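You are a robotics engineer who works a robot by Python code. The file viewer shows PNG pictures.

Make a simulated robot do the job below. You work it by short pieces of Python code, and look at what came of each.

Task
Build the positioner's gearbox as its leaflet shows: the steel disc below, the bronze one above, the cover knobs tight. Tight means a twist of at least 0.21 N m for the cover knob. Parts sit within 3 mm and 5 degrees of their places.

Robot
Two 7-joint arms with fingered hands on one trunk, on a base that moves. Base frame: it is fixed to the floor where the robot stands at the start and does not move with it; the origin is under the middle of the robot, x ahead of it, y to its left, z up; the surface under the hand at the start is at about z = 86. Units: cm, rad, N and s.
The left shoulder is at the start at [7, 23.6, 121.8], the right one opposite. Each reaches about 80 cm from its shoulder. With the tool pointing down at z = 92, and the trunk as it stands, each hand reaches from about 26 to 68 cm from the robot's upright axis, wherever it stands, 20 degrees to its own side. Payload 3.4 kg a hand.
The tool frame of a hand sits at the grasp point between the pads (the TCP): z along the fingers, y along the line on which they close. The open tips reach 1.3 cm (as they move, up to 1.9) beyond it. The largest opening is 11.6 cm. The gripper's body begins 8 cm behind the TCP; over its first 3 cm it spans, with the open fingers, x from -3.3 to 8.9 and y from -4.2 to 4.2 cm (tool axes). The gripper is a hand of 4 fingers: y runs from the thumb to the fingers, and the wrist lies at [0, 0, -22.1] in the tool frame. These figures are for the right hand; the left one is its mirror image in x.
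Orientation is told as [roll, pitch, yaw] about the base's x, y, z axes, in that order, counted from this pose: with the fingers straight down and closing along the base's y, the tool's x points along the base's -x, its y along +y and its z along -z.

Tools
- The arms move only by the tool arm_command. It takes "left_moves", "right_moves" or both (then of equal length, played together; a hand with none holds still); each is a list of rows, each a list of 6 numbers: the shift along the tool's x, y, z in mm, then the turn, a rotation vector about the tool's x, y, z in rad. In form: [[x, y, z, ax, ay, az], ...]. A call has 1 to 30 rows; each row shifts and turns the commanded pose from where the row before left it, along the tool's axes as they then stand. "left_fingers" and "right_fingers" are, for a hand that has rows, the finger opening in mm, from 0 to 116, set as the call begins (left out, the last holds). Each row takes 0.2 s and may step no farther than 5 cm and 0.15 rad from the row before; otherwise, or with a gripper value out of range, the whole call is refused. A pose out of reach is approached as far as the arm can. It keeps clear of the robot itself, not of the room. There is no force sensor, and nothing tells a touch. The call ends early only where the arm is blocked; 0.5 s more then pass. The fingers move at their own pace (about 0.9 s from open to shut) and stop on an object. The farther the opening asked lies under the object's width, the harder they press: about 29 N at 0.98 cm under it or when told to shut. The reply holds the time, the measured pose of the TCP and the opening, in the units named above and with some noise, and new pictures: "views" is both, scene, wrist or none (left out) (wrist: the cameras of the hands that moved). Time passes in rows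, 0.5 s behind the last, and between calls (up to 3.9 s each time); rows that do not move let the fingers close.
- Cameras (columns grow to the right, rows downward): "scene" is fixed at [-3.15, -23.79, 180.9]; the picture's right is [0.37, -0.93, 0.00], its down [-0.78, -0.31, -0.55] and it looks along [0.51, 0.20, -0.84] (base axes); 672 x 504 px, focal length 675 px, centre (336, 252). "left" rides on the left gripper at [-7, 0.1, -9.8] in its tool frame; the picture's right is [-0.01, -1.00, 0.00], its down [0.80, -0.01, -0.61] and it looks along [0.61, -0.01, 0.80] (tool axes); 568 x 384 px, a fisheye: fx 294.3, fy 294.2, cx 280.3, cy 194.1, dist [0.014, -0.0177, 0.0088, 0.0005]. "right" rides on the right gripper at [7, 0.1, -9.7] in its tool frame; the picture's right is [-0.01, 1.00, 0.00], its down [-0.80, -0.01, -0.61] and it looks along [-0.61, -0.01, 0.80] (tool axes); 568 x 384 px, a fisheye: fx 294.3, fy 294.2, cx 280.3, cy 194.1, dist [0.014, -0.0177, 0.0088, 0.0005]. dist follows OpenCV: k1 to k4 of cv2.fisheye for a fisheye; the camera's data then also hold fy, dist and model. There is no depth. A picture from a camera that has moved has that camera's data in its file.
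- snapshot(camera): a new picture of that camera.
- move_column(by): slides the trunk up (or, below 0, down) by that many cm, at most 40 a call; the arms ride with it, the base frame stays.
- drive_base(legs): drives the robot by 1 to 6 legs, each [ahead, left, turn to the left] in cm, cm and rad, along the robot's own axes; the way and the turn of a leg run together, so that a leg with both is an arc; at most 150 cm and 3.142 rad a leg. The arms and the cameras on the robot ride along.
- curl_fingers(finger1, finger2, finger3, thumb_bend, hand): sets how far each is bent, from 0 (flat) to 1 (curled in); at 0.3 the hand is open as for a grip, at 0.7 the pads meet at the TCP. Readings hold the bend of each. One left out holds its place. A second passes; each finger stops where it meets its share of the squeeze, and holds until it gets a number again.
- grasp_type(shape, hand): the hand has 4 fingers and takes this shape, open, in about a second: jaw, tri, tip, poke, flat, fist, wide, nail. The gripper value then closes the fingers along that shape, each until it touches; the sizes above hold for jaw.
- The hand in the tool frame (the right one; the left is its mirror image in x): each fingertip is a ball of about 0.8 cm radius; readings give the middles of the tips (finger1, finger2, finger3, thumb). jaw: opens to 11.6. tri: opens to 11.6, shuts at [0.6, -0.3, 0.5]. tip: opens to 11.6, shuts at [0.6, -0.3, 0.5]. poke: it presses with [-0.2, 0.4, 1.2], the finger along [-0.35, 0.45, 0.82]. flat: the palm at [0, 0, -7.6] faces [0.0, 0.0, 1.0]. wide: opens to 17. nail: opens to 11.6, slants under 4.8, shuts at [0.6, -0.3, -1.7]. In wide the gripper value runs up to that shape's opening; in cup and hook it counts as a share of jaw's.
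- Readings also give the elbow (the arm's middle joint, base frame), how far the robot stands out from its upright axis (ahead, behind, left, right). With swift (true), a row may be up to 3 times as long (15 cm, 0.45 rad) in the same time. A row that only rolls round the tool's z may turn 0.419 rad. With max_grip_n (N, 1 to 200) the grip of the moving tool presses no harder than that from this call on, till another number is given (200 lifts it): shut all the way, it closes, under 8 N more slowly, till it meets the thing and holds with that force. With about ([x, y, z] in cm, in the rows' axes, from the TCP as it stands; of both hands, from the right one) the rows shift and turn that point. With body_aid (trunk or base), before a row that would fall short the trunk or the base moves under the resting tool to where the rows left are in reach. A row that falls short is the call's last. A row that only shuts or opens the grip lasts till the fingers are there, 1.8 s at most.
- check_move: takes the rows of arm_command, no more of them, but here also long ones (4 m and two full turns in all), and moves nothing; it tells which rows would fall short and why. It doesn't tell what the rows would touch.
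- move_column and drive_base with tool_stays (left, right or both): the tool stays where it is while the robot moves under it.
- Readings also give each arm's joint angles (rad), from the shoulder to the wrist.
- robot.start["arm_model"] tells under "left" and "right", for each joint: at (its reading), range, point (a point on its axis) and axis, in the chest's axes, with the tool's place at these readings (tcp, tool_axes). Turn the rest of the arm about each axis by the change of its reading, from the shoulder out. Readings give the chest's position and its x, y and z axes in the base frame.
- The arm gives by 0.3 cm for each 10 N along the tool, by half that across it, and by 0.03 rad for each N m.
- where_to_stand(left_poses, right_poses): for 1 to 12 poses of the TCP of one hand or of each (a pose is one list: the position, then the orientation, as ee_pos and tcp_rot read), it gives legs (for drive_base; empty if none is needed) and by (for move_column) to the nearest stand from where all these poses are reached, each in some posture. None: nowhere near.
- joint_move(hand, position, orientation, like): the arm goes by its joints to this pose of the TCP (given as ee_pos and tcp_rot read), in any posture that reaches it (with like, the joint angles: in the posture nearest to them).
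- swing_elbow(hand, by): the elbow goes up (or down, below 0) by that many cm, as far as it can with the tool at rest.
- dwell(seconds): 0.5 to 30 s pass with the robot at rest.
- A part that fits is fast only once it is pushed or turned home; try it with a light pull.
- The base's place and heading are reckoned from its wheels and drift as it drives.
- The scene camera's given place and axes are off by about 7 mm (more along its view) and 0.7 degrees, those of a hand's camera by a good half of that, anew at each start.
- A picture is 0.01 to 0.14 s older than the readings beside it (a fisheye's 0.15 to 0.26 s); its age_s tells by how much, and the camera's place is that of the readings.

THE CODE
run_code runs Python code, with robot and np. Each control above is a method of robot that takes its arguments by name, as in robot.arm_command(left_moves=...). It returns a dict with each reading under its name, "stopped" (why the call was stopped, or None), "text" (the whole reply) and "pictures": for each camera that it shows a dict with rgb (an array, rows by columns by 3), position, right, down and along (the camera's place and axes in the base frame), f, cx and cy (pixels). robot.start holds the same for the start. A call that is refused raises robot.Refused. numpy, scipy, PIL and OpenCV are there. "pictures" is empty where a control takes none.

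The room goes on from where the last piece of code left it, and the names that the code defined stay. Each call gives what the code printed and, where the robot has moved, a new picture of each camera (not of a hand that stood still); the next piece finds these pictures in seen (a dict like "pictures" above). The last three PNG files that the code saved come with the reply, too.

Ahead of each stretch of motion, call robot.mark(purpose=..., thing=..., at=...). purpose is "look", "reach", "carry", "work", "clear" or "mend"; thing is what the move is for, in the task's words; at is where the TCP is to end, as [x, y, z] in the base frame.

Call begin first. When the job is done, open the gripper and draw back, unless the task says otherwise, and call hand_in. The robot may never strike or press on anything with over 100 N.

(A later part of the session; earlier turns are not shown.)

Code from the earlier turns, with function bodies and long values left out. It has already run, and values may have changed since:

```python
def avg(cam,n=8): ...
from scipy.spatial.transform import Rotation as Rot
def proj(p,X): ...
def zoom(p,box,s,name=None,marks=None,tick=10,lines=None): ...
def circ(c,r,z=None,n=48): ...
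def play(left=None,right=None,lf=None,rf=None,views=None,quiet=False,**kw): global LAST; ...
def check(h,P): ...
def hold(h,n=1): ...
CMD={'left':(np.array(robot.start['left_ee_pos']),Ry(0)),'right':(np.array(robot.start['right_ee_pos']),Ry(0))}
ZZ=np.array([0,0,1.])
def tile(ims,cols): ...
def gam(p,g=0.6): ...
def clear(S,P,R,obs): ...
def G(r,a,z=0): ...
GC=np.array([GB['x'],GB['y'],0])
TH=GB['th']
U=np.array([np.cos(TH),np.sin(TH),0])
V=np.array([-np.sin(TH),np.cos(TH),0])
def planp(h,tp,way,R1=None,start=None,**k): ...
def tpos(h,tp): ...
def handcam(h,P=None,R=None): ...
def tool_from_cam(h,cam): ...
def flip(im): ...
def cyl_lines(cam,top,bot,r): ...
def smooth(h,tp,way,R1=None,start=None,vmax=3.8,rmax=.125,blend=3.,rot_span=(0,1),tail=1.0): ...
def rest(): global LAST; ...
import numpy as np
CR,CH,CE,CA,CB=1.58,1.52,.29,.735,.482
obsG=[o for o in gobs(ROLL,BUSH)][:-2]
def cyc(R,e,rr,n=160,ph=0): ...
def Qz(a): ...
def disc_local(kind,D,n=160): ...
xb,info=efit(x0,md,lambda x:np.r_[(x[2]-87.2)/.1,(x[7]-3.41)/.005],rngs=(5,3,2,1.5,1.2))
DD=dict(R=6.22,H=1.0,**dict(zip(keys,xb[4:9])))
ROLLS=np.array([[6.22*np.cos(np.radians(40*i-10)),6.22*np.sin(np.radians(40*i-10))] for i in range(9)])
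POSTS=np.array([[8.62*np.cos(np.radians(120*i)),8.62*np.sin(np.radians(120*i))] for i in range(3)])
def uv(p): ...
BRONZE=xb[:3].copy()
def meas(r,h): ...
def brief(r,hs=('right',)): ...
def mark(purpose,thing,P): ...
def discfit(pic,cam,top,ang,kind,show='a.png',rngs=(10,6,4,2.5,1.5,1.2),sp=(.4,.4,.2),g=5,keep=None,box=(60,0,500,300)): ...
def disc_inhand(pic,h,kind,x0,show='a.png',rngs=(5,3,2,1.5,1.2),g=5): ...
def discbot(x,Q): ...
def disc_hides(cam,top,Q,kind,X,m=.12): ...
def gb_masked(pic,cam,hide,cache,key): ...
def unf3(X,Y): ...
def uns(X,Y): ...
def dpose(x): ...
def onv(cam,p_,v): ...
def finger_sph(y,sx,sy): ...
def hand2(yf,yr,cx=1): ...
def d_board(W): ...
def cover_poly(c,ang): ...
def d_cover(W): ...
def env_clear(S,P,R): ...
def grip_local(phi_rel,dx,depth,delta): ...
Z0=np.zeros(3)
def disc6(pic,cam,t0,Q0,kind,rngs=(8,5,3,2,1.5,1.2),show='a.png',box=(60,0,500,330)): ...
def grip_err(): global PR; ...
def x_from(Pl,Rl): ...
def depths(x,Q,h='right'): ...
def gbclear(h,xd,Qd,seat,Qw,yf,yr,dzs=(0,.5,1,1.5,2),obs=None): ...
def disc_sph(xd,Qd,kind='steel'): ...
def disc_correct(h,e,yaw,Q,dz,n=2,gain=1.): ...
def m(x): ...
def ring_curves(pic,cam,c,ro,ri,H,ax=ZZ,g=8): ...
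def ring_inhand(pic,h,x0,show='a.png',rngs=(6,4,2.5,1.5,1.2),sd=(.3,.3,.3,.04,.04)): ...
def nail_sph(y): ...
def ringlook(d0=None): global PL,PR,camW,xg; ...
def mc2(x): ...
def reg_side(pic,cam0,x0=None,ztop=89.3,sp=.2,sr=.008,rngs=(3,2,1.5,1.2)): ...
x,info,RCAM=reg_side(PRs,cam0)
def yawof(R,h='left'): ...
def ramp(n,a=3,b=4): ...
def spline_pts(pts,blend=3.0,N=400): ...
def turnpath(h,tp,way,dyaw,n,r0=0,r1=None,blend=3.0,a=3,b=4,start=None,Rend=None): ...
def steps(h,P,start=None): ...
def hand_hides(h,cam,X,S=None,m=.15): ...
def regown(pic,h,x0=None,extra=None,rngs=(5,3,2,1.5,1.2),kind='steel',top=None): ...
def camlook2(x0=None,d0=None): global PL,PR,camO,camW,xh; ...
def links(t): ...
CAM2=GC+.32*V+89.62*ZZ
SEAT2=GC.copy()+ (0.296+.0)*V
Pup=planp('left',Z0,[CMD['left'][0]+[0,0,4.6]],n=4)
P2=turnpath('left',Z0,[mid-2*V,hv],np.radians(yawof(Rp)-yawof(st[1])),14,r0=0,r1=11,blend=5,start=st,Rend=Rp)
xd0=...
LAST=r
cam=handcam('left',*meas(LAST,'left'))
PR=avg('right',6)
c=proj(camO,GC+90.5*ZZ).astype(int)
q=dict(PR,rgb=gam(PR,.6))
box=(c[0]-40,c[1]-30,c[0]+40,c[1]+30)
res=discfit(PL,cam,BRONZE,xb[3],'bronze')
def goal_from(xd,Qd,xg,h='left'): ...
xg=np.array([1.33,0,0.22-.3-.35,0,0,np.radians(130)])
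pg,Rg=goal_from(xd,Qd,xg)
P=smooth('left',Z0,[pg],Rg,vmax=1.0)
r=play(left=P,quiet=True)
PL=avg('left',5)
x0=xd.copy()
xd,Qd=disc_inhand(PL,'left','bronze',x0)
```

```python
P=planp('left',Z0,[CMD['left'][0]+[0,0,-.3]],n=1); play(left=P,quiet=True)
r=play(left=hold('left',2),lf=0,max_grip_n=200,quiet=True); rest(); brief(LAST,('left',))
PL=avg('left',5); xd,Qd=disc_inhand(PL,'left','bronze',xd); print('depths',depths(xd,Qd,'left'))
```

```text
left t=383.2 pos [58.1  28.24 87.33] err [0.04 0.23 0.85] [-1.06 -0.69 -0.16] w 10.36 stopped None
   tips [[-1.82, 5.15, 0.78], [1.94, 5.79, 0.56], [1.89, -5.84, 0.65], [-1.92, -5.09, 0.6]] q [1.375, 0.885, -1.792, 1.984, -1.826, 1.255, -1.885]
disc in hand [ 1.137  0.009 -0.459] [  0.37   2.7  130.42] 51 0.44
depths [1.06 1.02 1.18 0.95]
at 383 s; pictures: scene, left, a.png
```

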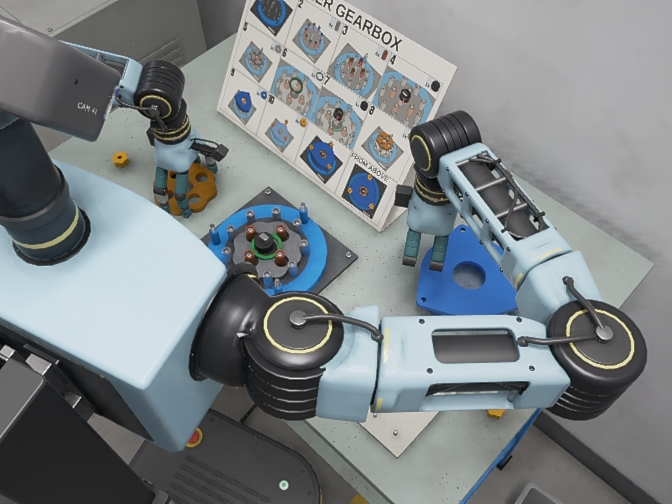

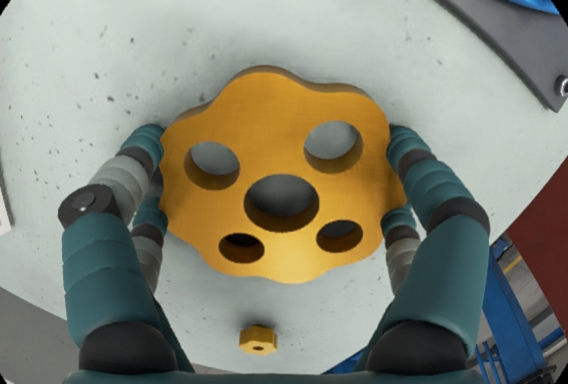

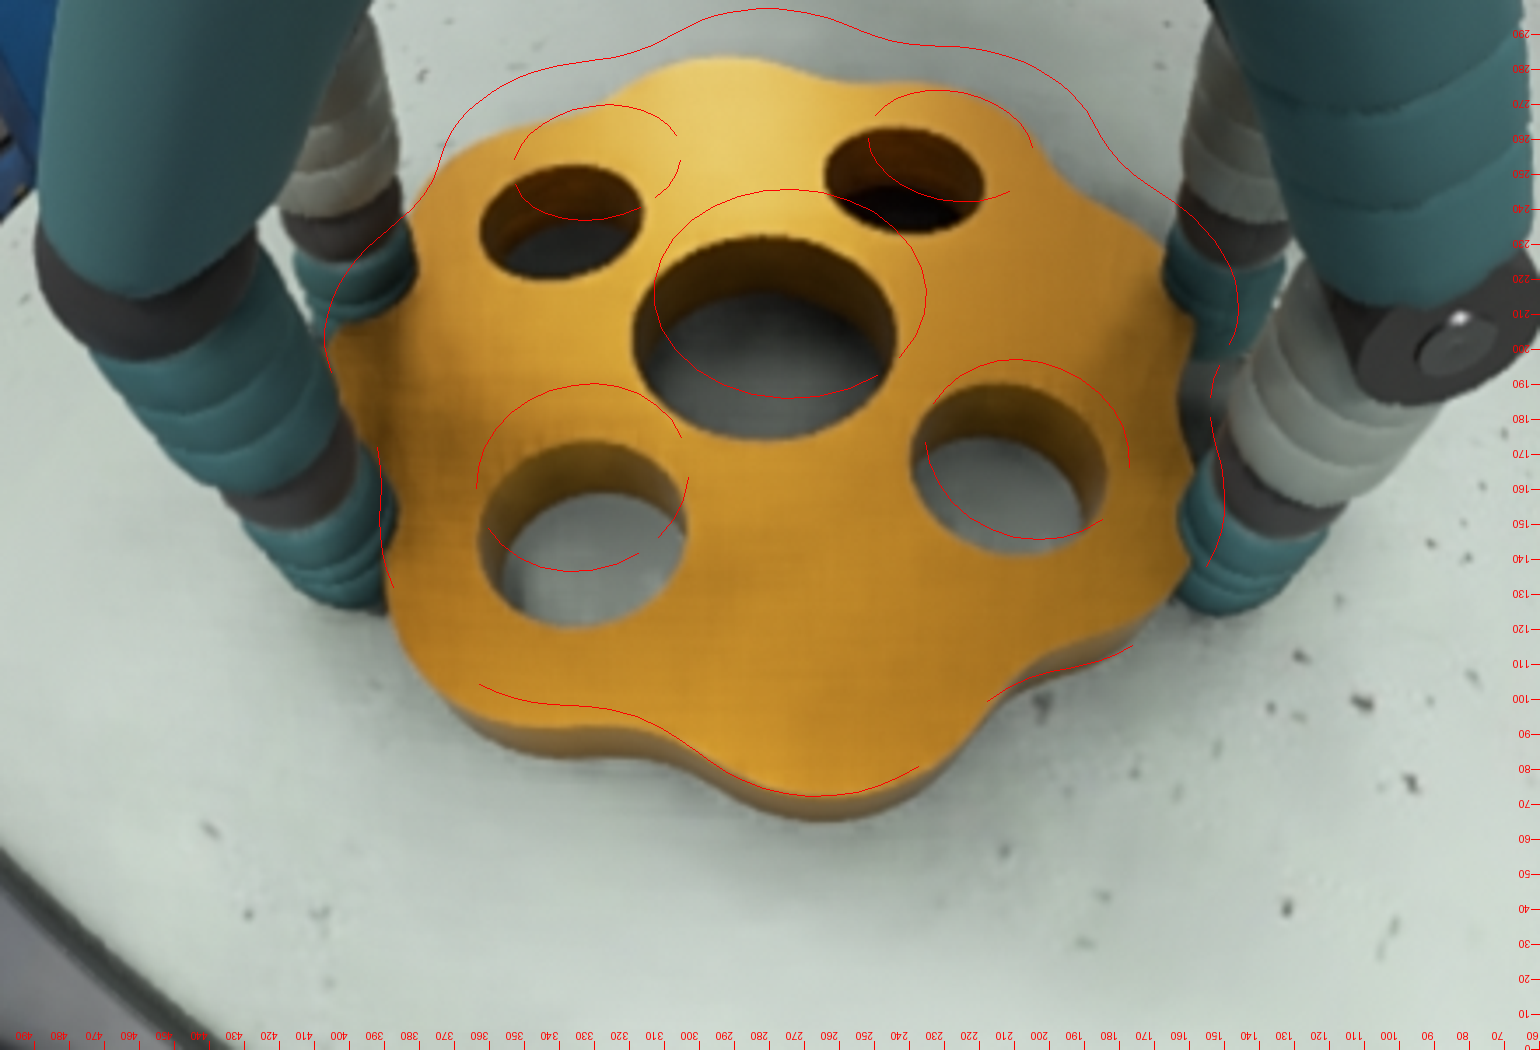

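```python
x0=np.array([1.2,-.25,.3,0,0,np.radians(126)])
xd,Qd=disc_inhand(PL,'left','bronze',x0,rngs=(10,7,5,3,2,1.5,1.2)); print('depths',depths(xd,Qd,'left'))
T=np.array(LAST['left_fingertips']); L=(T-xd[:3])@Qd; print(L.round(2))
pp,nn=cyc(DD['R'],DD['e'],DD['rr'],1440,np.pi/8)
for l in L:
    dd_=np.linalg.norm(pp-l[:2],axis=1); i=dd_.argmin(); print('gap to rim',round(dd_[i],2),'out' if np.hypot(*l[:2])>np.hypot(*pp[i]) else 'in', np.degrees(np.arctan2(l[1],l[0])).round(1))
q=dict(PL,rgb=gam(PL,.7))
tile([flip(zoom(q,(355,105,455,255),7)),flip(zoom(q,(105,105,205,255),7))],2).save('b.png')
PR=avg('right',6); c=proj(camO,BRONZE).astype(int); flip(zoom(dict(PR,rgb=gam(PR,.7)),(c[0]-55,c[1]-25,c[0]+55,min(384,c[1]+28)),12)).save('c.png')
```

```text
disc in hand [ 0.938 -0.306  0.133] [  0.31   0.87 124.64] 235 0.19
depths [0.58 0.41 0.56 0.45]
[[ 6.06  0.83 -0.58]
 [ 4.45  4.29 -0.41]
 [-5.09 -2.37 -0.56]
 [-2.3  -5.08 -0.45]]
gap to rim 0.47 out 7.8
gap to rim 0.44 out 43.9
gap to rim 0.43 out -155.0
gap to rim 0.4 out -114.4
at 383 s; pictures: a.png, b.png, c.png
```

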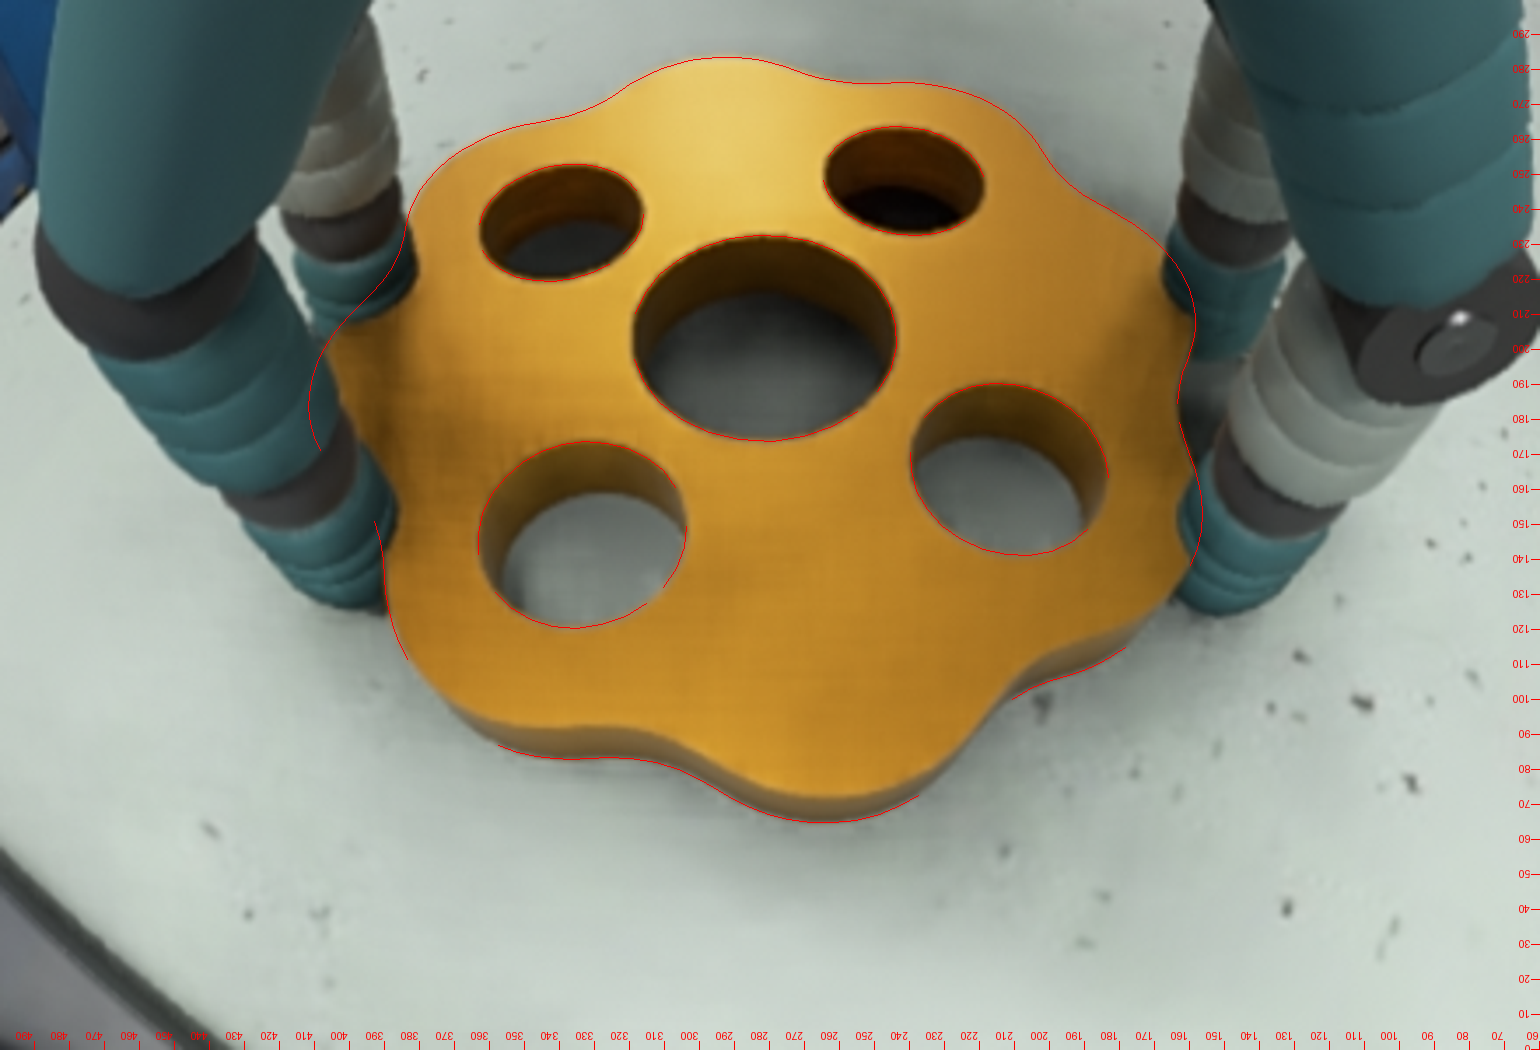

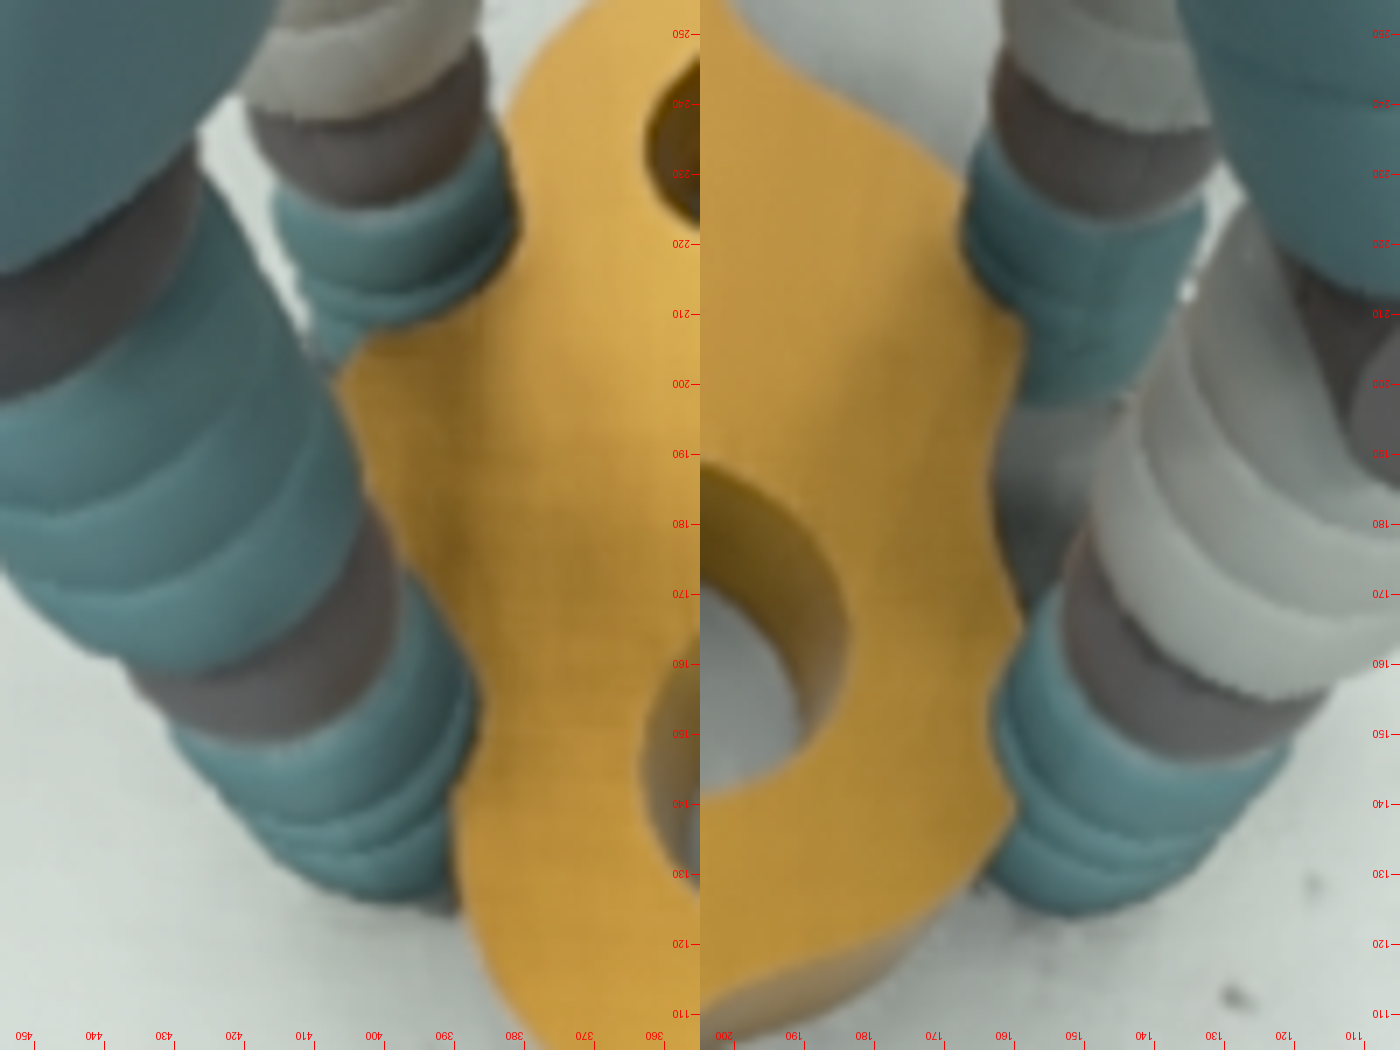

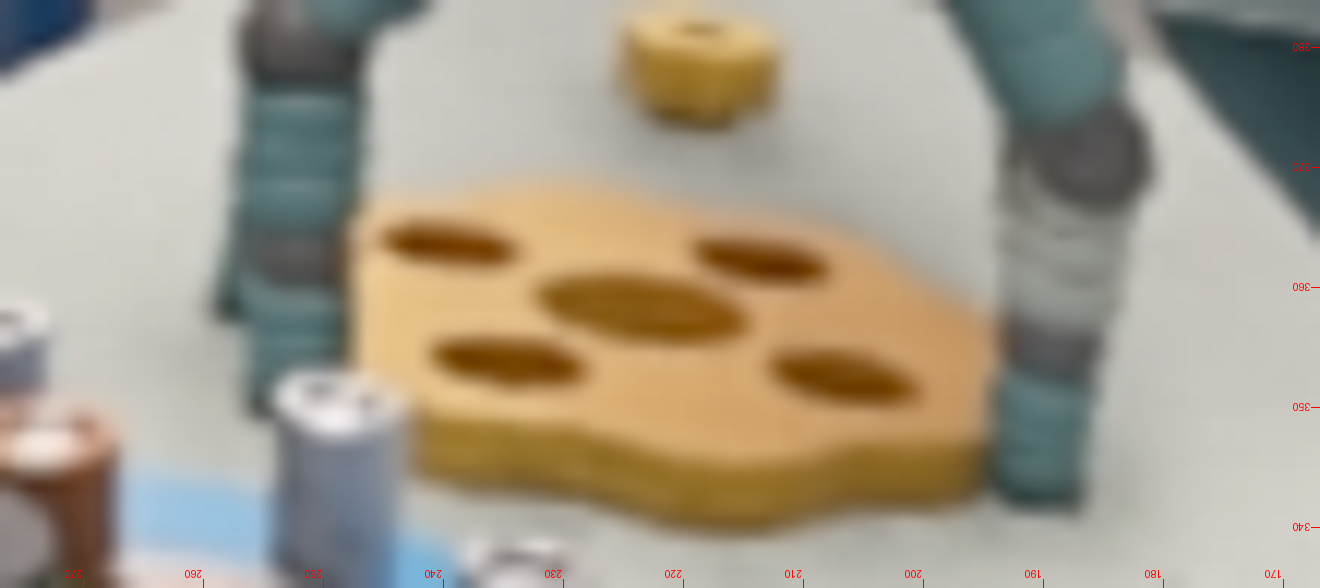

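```python
mark('carry','bronze disc',np.r_[SEAT2[:2],91.1])
P=smooth('left',Z0,[CMD['left'][0]+[0,0,2.0]],None,vmax=.5); print(len(P))
r=play(left=P,quiet=True); rest(); brief(LAST,('left',))
PL=avg('left',5); xd,Qd=disc_inhand(PL,'left','bronze',xd,rngs=(7,5,3,2,1.5,1.2)); print('depths',depths(xd,Qd,'left'))
def tipclear(xd,Qd,h,seat,ks=(0,)):
    T=np.array(LAST[h+'_fingertips']); L=(T-xd[:3])@Qd; c=np.array([(seat-GC)@U,(seat-GC)@V])
    for k in ks:
        W=(L@Qz(k*np.pi/2).T)[:,:2]+c
        print(k,'rollers',(np.linalg.norm(W[:,None]-ROLLS[None],axis=2).min(1)-1.5).round(2),'posts',(np.linalg.norm(W[:,None]-POSTS[None],axis=2).min(1)-1.5).round(2),np.degrees(np.arctan2(W[:,1],W[:,0])).round(0))
tipclear(xd,Qd,'left',SEAT2,range(4))
```

```text
7
left t=385.6 pos [57.92 28.41 88.37] err [-0.14  0.4  -0.11] [-0.21  0.07 -0.1 ] w 10.4 stopped None
   tips [[-1.82, 5.15, 0.78], [1.94, 5.79, 0.56], [1.89, -5.84, 0.65], [-1.92, -5.09, 0.6]] q [1.396, 0.892, -1.78, 2.011, -1.803, 1.297, -1.874]
disc in hand [ 0.949 -0.311  0.185] [  0.06   0.47 124.67] 228 0.19
depths [0.57 0.38 0.48 0.4 ]
0 rollers [ 0.6   0.24 -0.05  0.2 ] posts [1.29 4.69 3.94 1.85] [  10.   46. -158. -116.]
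1 rollers [-0.1   0.48  0.12 -0.11] posts [2.15 1.21 5.7  2.57] [ 97. 132. -64. -21.]
2 rollers [-0.95 -0.6  -0.96 -1.  ] posts [5.66 1.98 2.93 5.43] [-175. -138.   28.   67.]
3 rollers [-0.56 -0.83 -0.97 -0.9 ] posts [3.91 4.51 1.35 3.43] [-82. -44. 114. 153.]
at 386 s; pictures: scene, left, a.png
```

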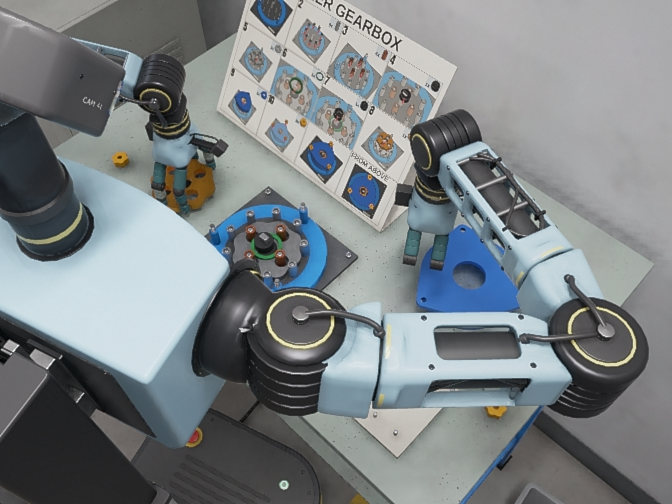

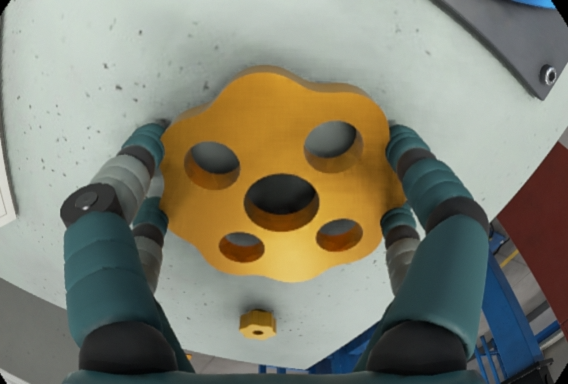

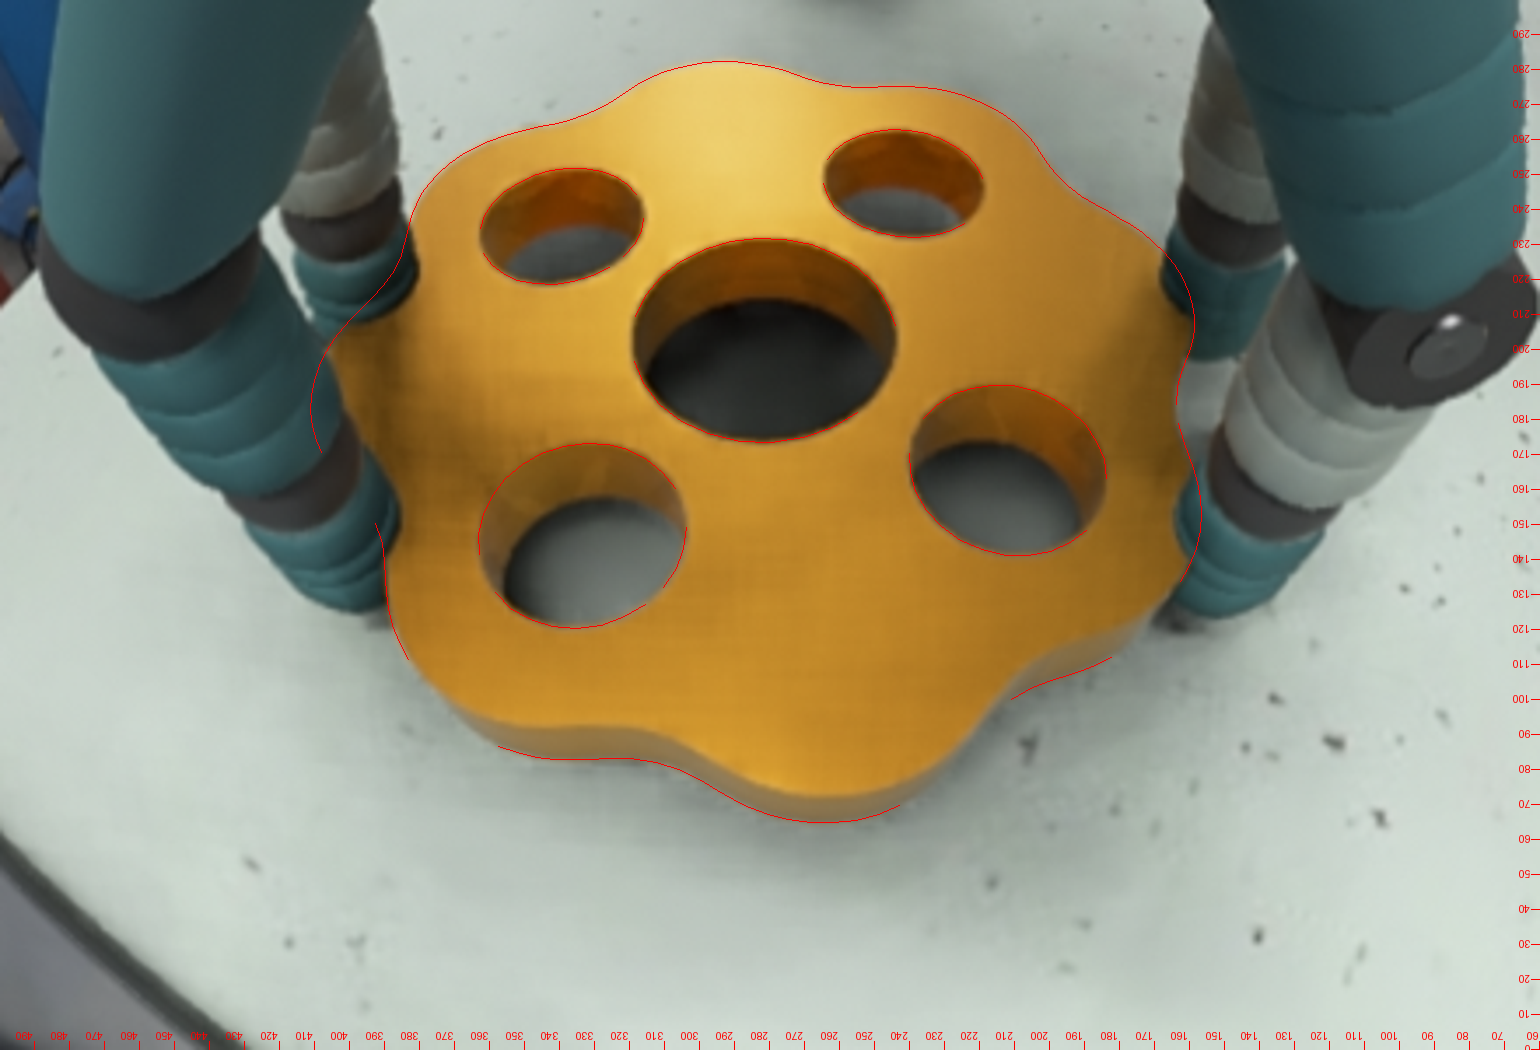

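```python
tp=discbot(xd,Qd); R1=Qz(TH)@Qd.T; print(yawof(R1))
OFFL=np.array([-.12,.38,0]); tgt=np.r_[SEAT2[:2],91.8]-OFFL; p0=tpos('left',tp)
way=[np.r_[p0[:2],93.55]-3.0*V, np.r_[tgt[:2],93.55], tgt]
def turnpath2(h,tp,way,R1,n,r0,r1,blends,a=3,b=5):
    p,R=CMD[h]; pts=[p+R@tp]+list(way); out=[pts[0]]
    for i in range(1,len(pts)-1):
        A,B,C=pts[i-1],pts[i],pts[i+1]; r_=blends[i-1]; q0=B+(A-B)/np.linalg.norm(A-B)*r_; q2=B+(C-B)/np.linalg.norm(C-B)*r_
        out+=[(1-t)**2*q0+2*t*(1-t)*B+t*t*q2 for t in np.linspace(0,1,12)]
    out=np.array(out+[pts[-1]]); s=np.r_[0,np.cumsum(np.linalg.norm(np.diff(out,axis=0),axis=1))]
    g=np.r_[np.zeros(r0),ramp(r1-r0,2,2),np.ones(n-r1)]; w=Rot.from_matrix(R1@R.T).as_rotvec(); P=[]
    for k,f in enumerate(ramp(n,a,b)):
        Rk=Rot.from_rotvec(w*g[k]).as_matrix()@R; P.append((np.array([np.interp(f*s[-1],s,out[:,j]) for j in range(3)])-Rk@tp,Rk))
    return P
P=turnpath2('left',tp,way,R1,28,3,18,(4,1.1),a=4,b=11); print(steps('left',P))
Sh=hand2((5.15,5.09),(5.79,5.84),-1); Sd=disc_sph(xd,Qd,'bronze')
obsS=[o for o in obsG if o[3]>92]; 
for k,(p,R) in enumerate(P):
    b=p+R@tp+OFFL; print(k,np.round(uv(b),2),round(b[2],2),round(yawof(R)),round(clear(Sh,p+OFFL,R,obsG),2),round(clear(Sd,p+OFFL,R,obsS),2))
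print(check('left',P))
```

```text
-55.3291308093693
(np.float64(1.2456786400161985), np.float64(0.01485211773021433))
0 [41.77 49.28] 87.34 -66 7.29 8.36
1 [41.77 49.08] 87.76 -66 7.15 8.18
2 [41.77 48.75] 88.47 -66 6.93 7.87
3 [41.77 48.28] 89.46 -66 6.6 7.44
4 [41.77 47.72] 90.57 -66 6.18 6.94
5 [41.77 46.99] 91.59 -65 5.59 6.27
6 [41.77 46.08] 92.43 -64 4.88 5.44
7 [41.78 45.  ] 93.05 -63 3.96 4.57
8 [41.78 43.8 ] 93.41 -62 2.96 3.72
9 [41.79 42.56] 93.54 -61 2.01 2.79
10 [41.8  41.31] 93.55 -60 1.31 1.71
11 [41.8  40.07] 93.55 -60 1.16 0.94
12 [41.81 38.82] 93.55 -59 1.19 0.68
13 [41.82 37.57] 93.55 -58 0.82 0.69
14 [41.82 36.32] 93.55 -57 1.16 0.7
15 [41.83 35.07] 93.55 -56 2.07 0.78
16 [41.84 33.82] 93.55 -56 2.2 0.68
17 [41.85 32.63] 93.55 -55 2.21 0.68
18 [41.85 31.55] 93.55 -55 2.33 0.72
19 [41.86 30.59] 93.55 -55 2.25 1.02
20 [41.86 29.73] 93.55 -55 2.23 1.54
21 [41.87 29.  ] 93.51 -55 2.18 2.04
22 [41.87 28.48] 93.18 -55 1.9 2.35
23 [41.87 28.31] 92.71 -55 1.47 2.4
24 [41.87 28.29] 92.31 -55 1.11 2.38
25 [41.87 28.29] 92.03 -55 0.85 2.38
26 [41.87 28.29] 91.86 -55 0.7 2.38
27 [41.87 28.29] 91.8 -55 0.65 2.38
every row is in reach
left fingertips at the last pose, as now bent (base frame): [[55.6, 8.7, 92.3], [55.4, 12.6, 92.5], [44.1, 10.1, 92.5], [45.6, 6.5, 92.4]]
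at 386 s; pictures: scene
```

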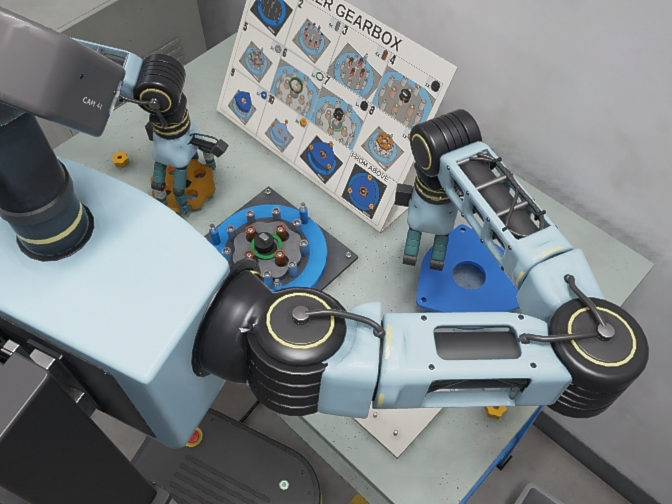

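```python
r=play(left=P,quiet=True); rest(); brief(LAST,('left',))
def bronzelook(d0=None):
    global xd,Qd,PL,PR,camW,camO
    PL=avg('left',5); PR=avg('right',8); xd,Qd=disc_inhand(PL,'left','bronze',xd,show=None); print('depths',depths(xd,Qd,'left'))
    def extra(cam0,X):
        Pf,Rf=tool_from_cam('left',cam0); return disc_hides(cam0,Pf+Rf@xd[:3],Rf@Qd,'bronze',X,m=.2)
    x,cam,ls=regown(PL,'left',d0,extra=extra); camW=cam
    Pf,Rf=tool_from_cam('left',cam); top=Pf+Rf@xd[:3]; Q=Rf@Qd; bot=top-DD['H']*Q[:,2]; e=bot-SEAT2
    yaw=(np.degrees(np.arctan2(Q[:,0]@V,Q[:,0]@U))+45)%90-45
    print('disc bottom - seat: U %.3f V %.3f  z %.3f (%.2f over rollers) yaw %.2f tilt'%(e@U,e@V,e[2],bot[2]-91.15,yaw),np.degrees([Q[:,2]@U,Q[:,2]@V]).round(2))
    flip(zoom(dict(PL,rgb=gam(PL,.8)),(70,0,490,310),3.8,lines=ls)).save('a.png')
    xl,il,camO=reg_side(PR,RCAM); print('side',xl.round(3),il['n'],round(il['med'],2))
    c=proj(camO,GC+91*ZZ).astype(int); L=disc_local('bronze',DD)[0][0]; L=np.r_[L,L[:1]]
    flip(zoom(dict(PR,rgb=gam(PR,.8)),(c[0]-85,max(0,c[1]-50),c[0]+85,min(384,c[1]+45)),9,lines=[proj(camO,top+L@Q.T),proj(camO,bot+L@Q.T)]+[proj(camO,circ(G(6.22,40*i-10,91.15),.7)) for i in range(9)])).save('b.png')
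    return e,yaw,Q,x
e,yaw,Q,x=bronzelook()
```

```text
left t=392.3 pos [50.06  8.95 92.88] err [-0.11  0.31 -0.21] [-0.14 -0.08 -0.18] w 10.4 stopped None
   tips [[-1.82, 5.15, 0.78], [1.94, 5.79, 0.56], [1.89, -5.84, 0.65], [-1.92, -5.09, 0.6]] q [1.47, 0.276, -1.698, 1.932, -1.717, 1.426, -1.173]
disc in hand [ 0.962 -0.31   0.225] [  0.04  -0.23 124.65] 223 0.2
depths [0.56 0.33 0.43 0.39]
reg own [-0.035 -0.082  0.084 -0.008  0.003 -0.002] 138 0.23
disc bottom - seat: U 0.043 V -0.164  z 1.873 (0.47 over rollers) yaw -0.24 tilt [-0.57  1.16]
side [ 0.045 -0.062  0.02  -0.001 -0.    -0.   ] 213 0.17
at 392 s; pictures: scene, left, a.png, b.png
```

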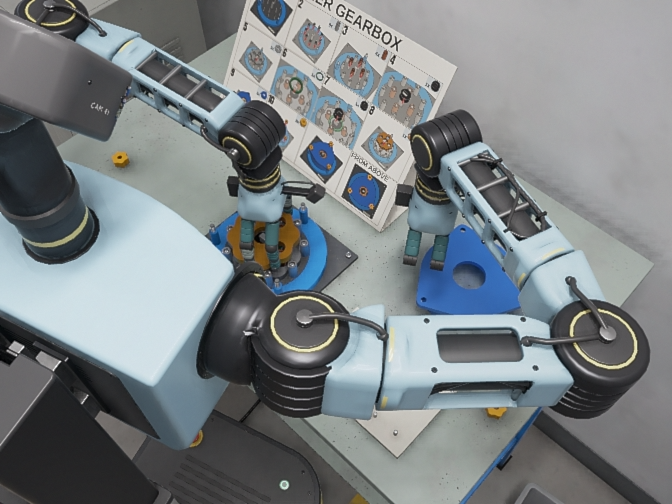

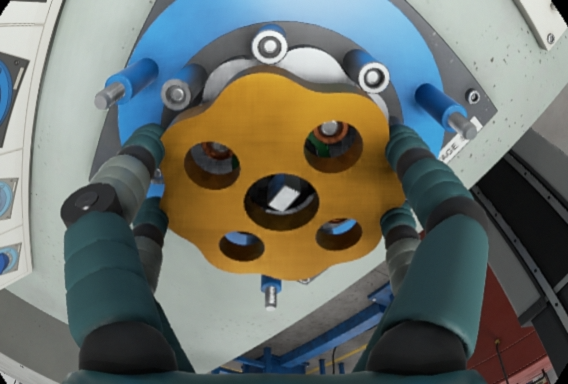

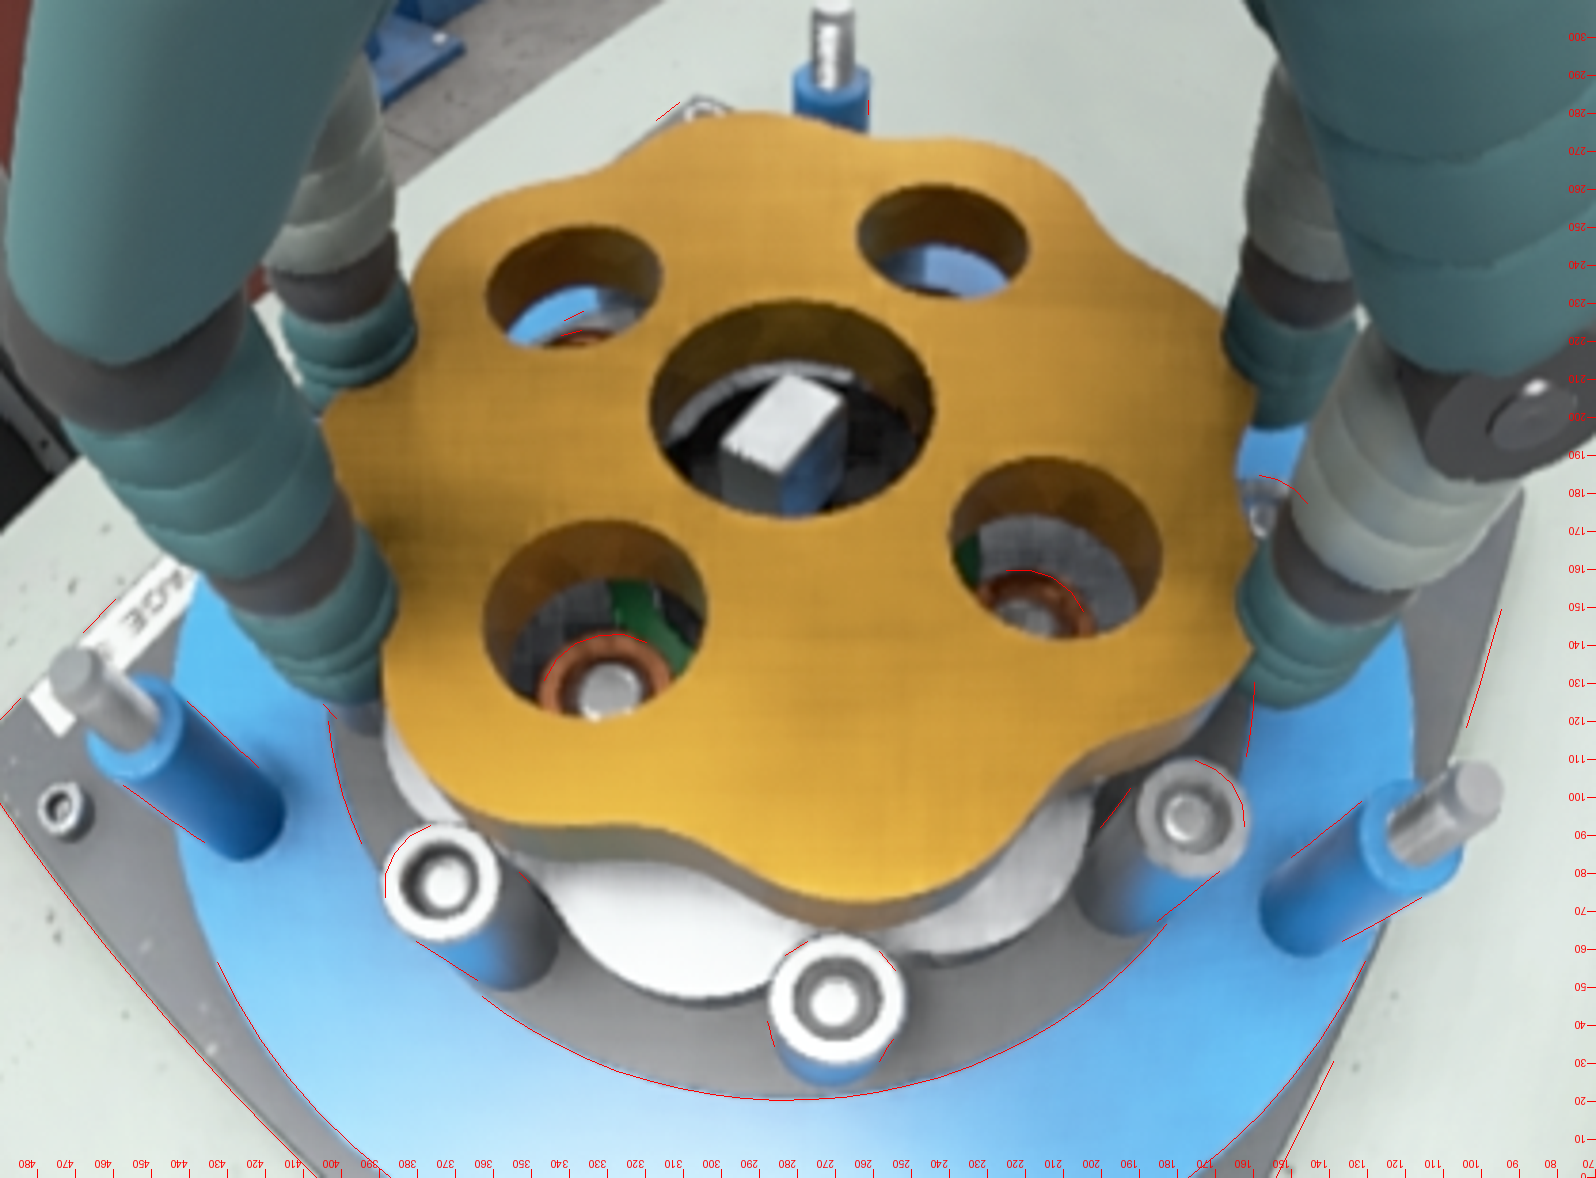

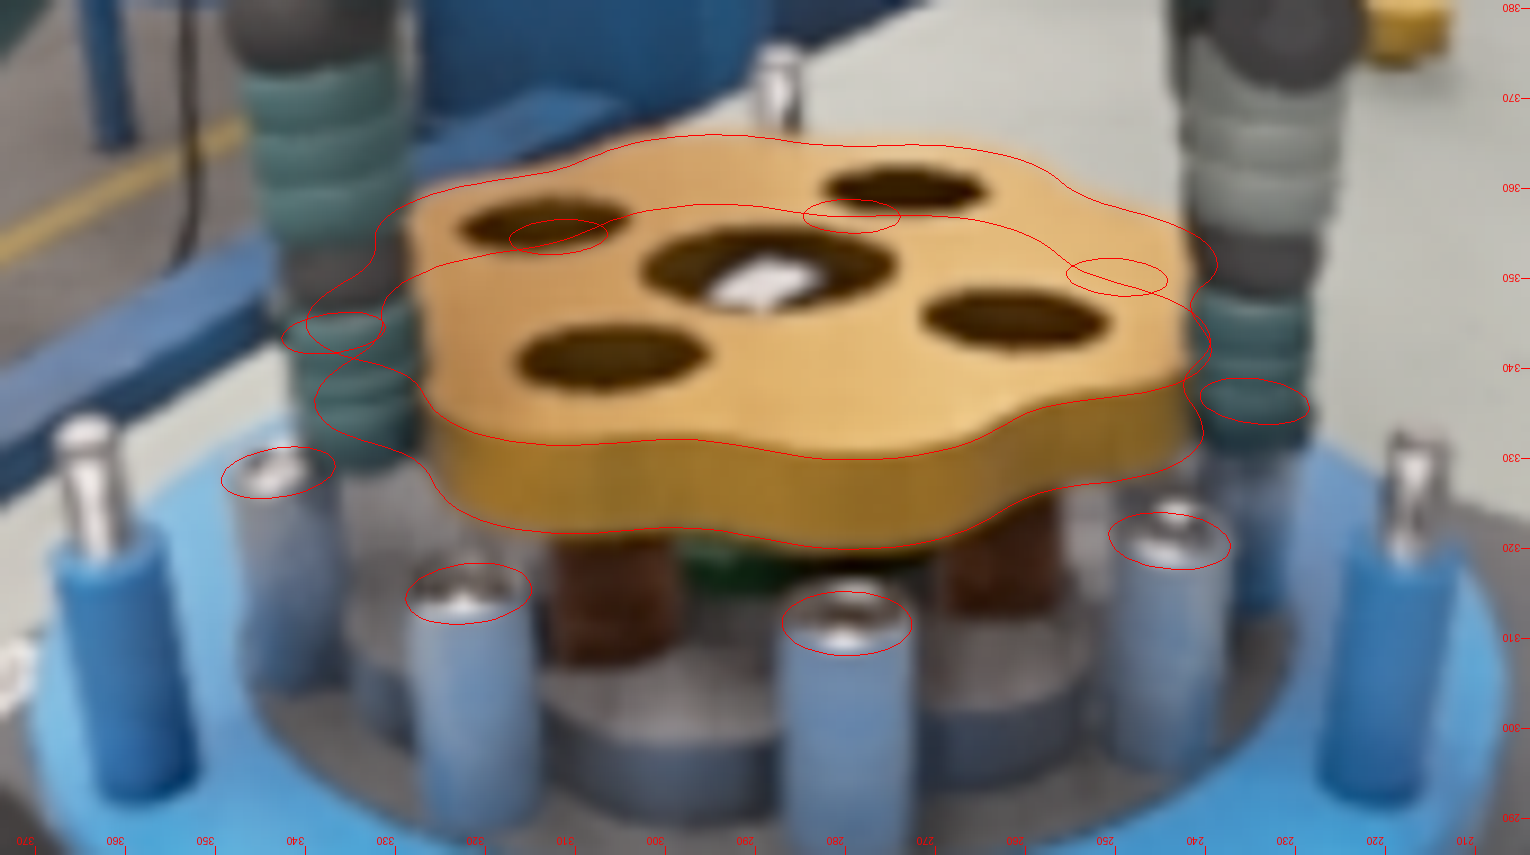

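```python
Qc=Rot.from_rotvec(.25*np.cross(Q[:,2],ZZ)).as_matrix()@Q
disc_correct('left',e,yaw,Qc,-.2,n=2)
e,yaw,Q,x=bronzelook(x)
```

```text
reading err [-0.08  0.35 -0.13]
disc in hand [ 0.973 -0.303  0.213] [  0.22   0.25 124.79] 227 0.19
depths [0.53 0.33 0.46 0.39]
reg own [-0.074  0.048  0.019 -0.01   0.003 -0.003] 140 0.21
disc bottom - seat: U -0.082 V 0.171  z 1.702 (0.30 over rollers) yaw 0.01 tilt [0.25 0.12]
side [ 0.042 -0.054  0.019 -0.002 -0.001 -0.002] 213 0.18
at 395 s; pictures: scene, a.png, b.png
```

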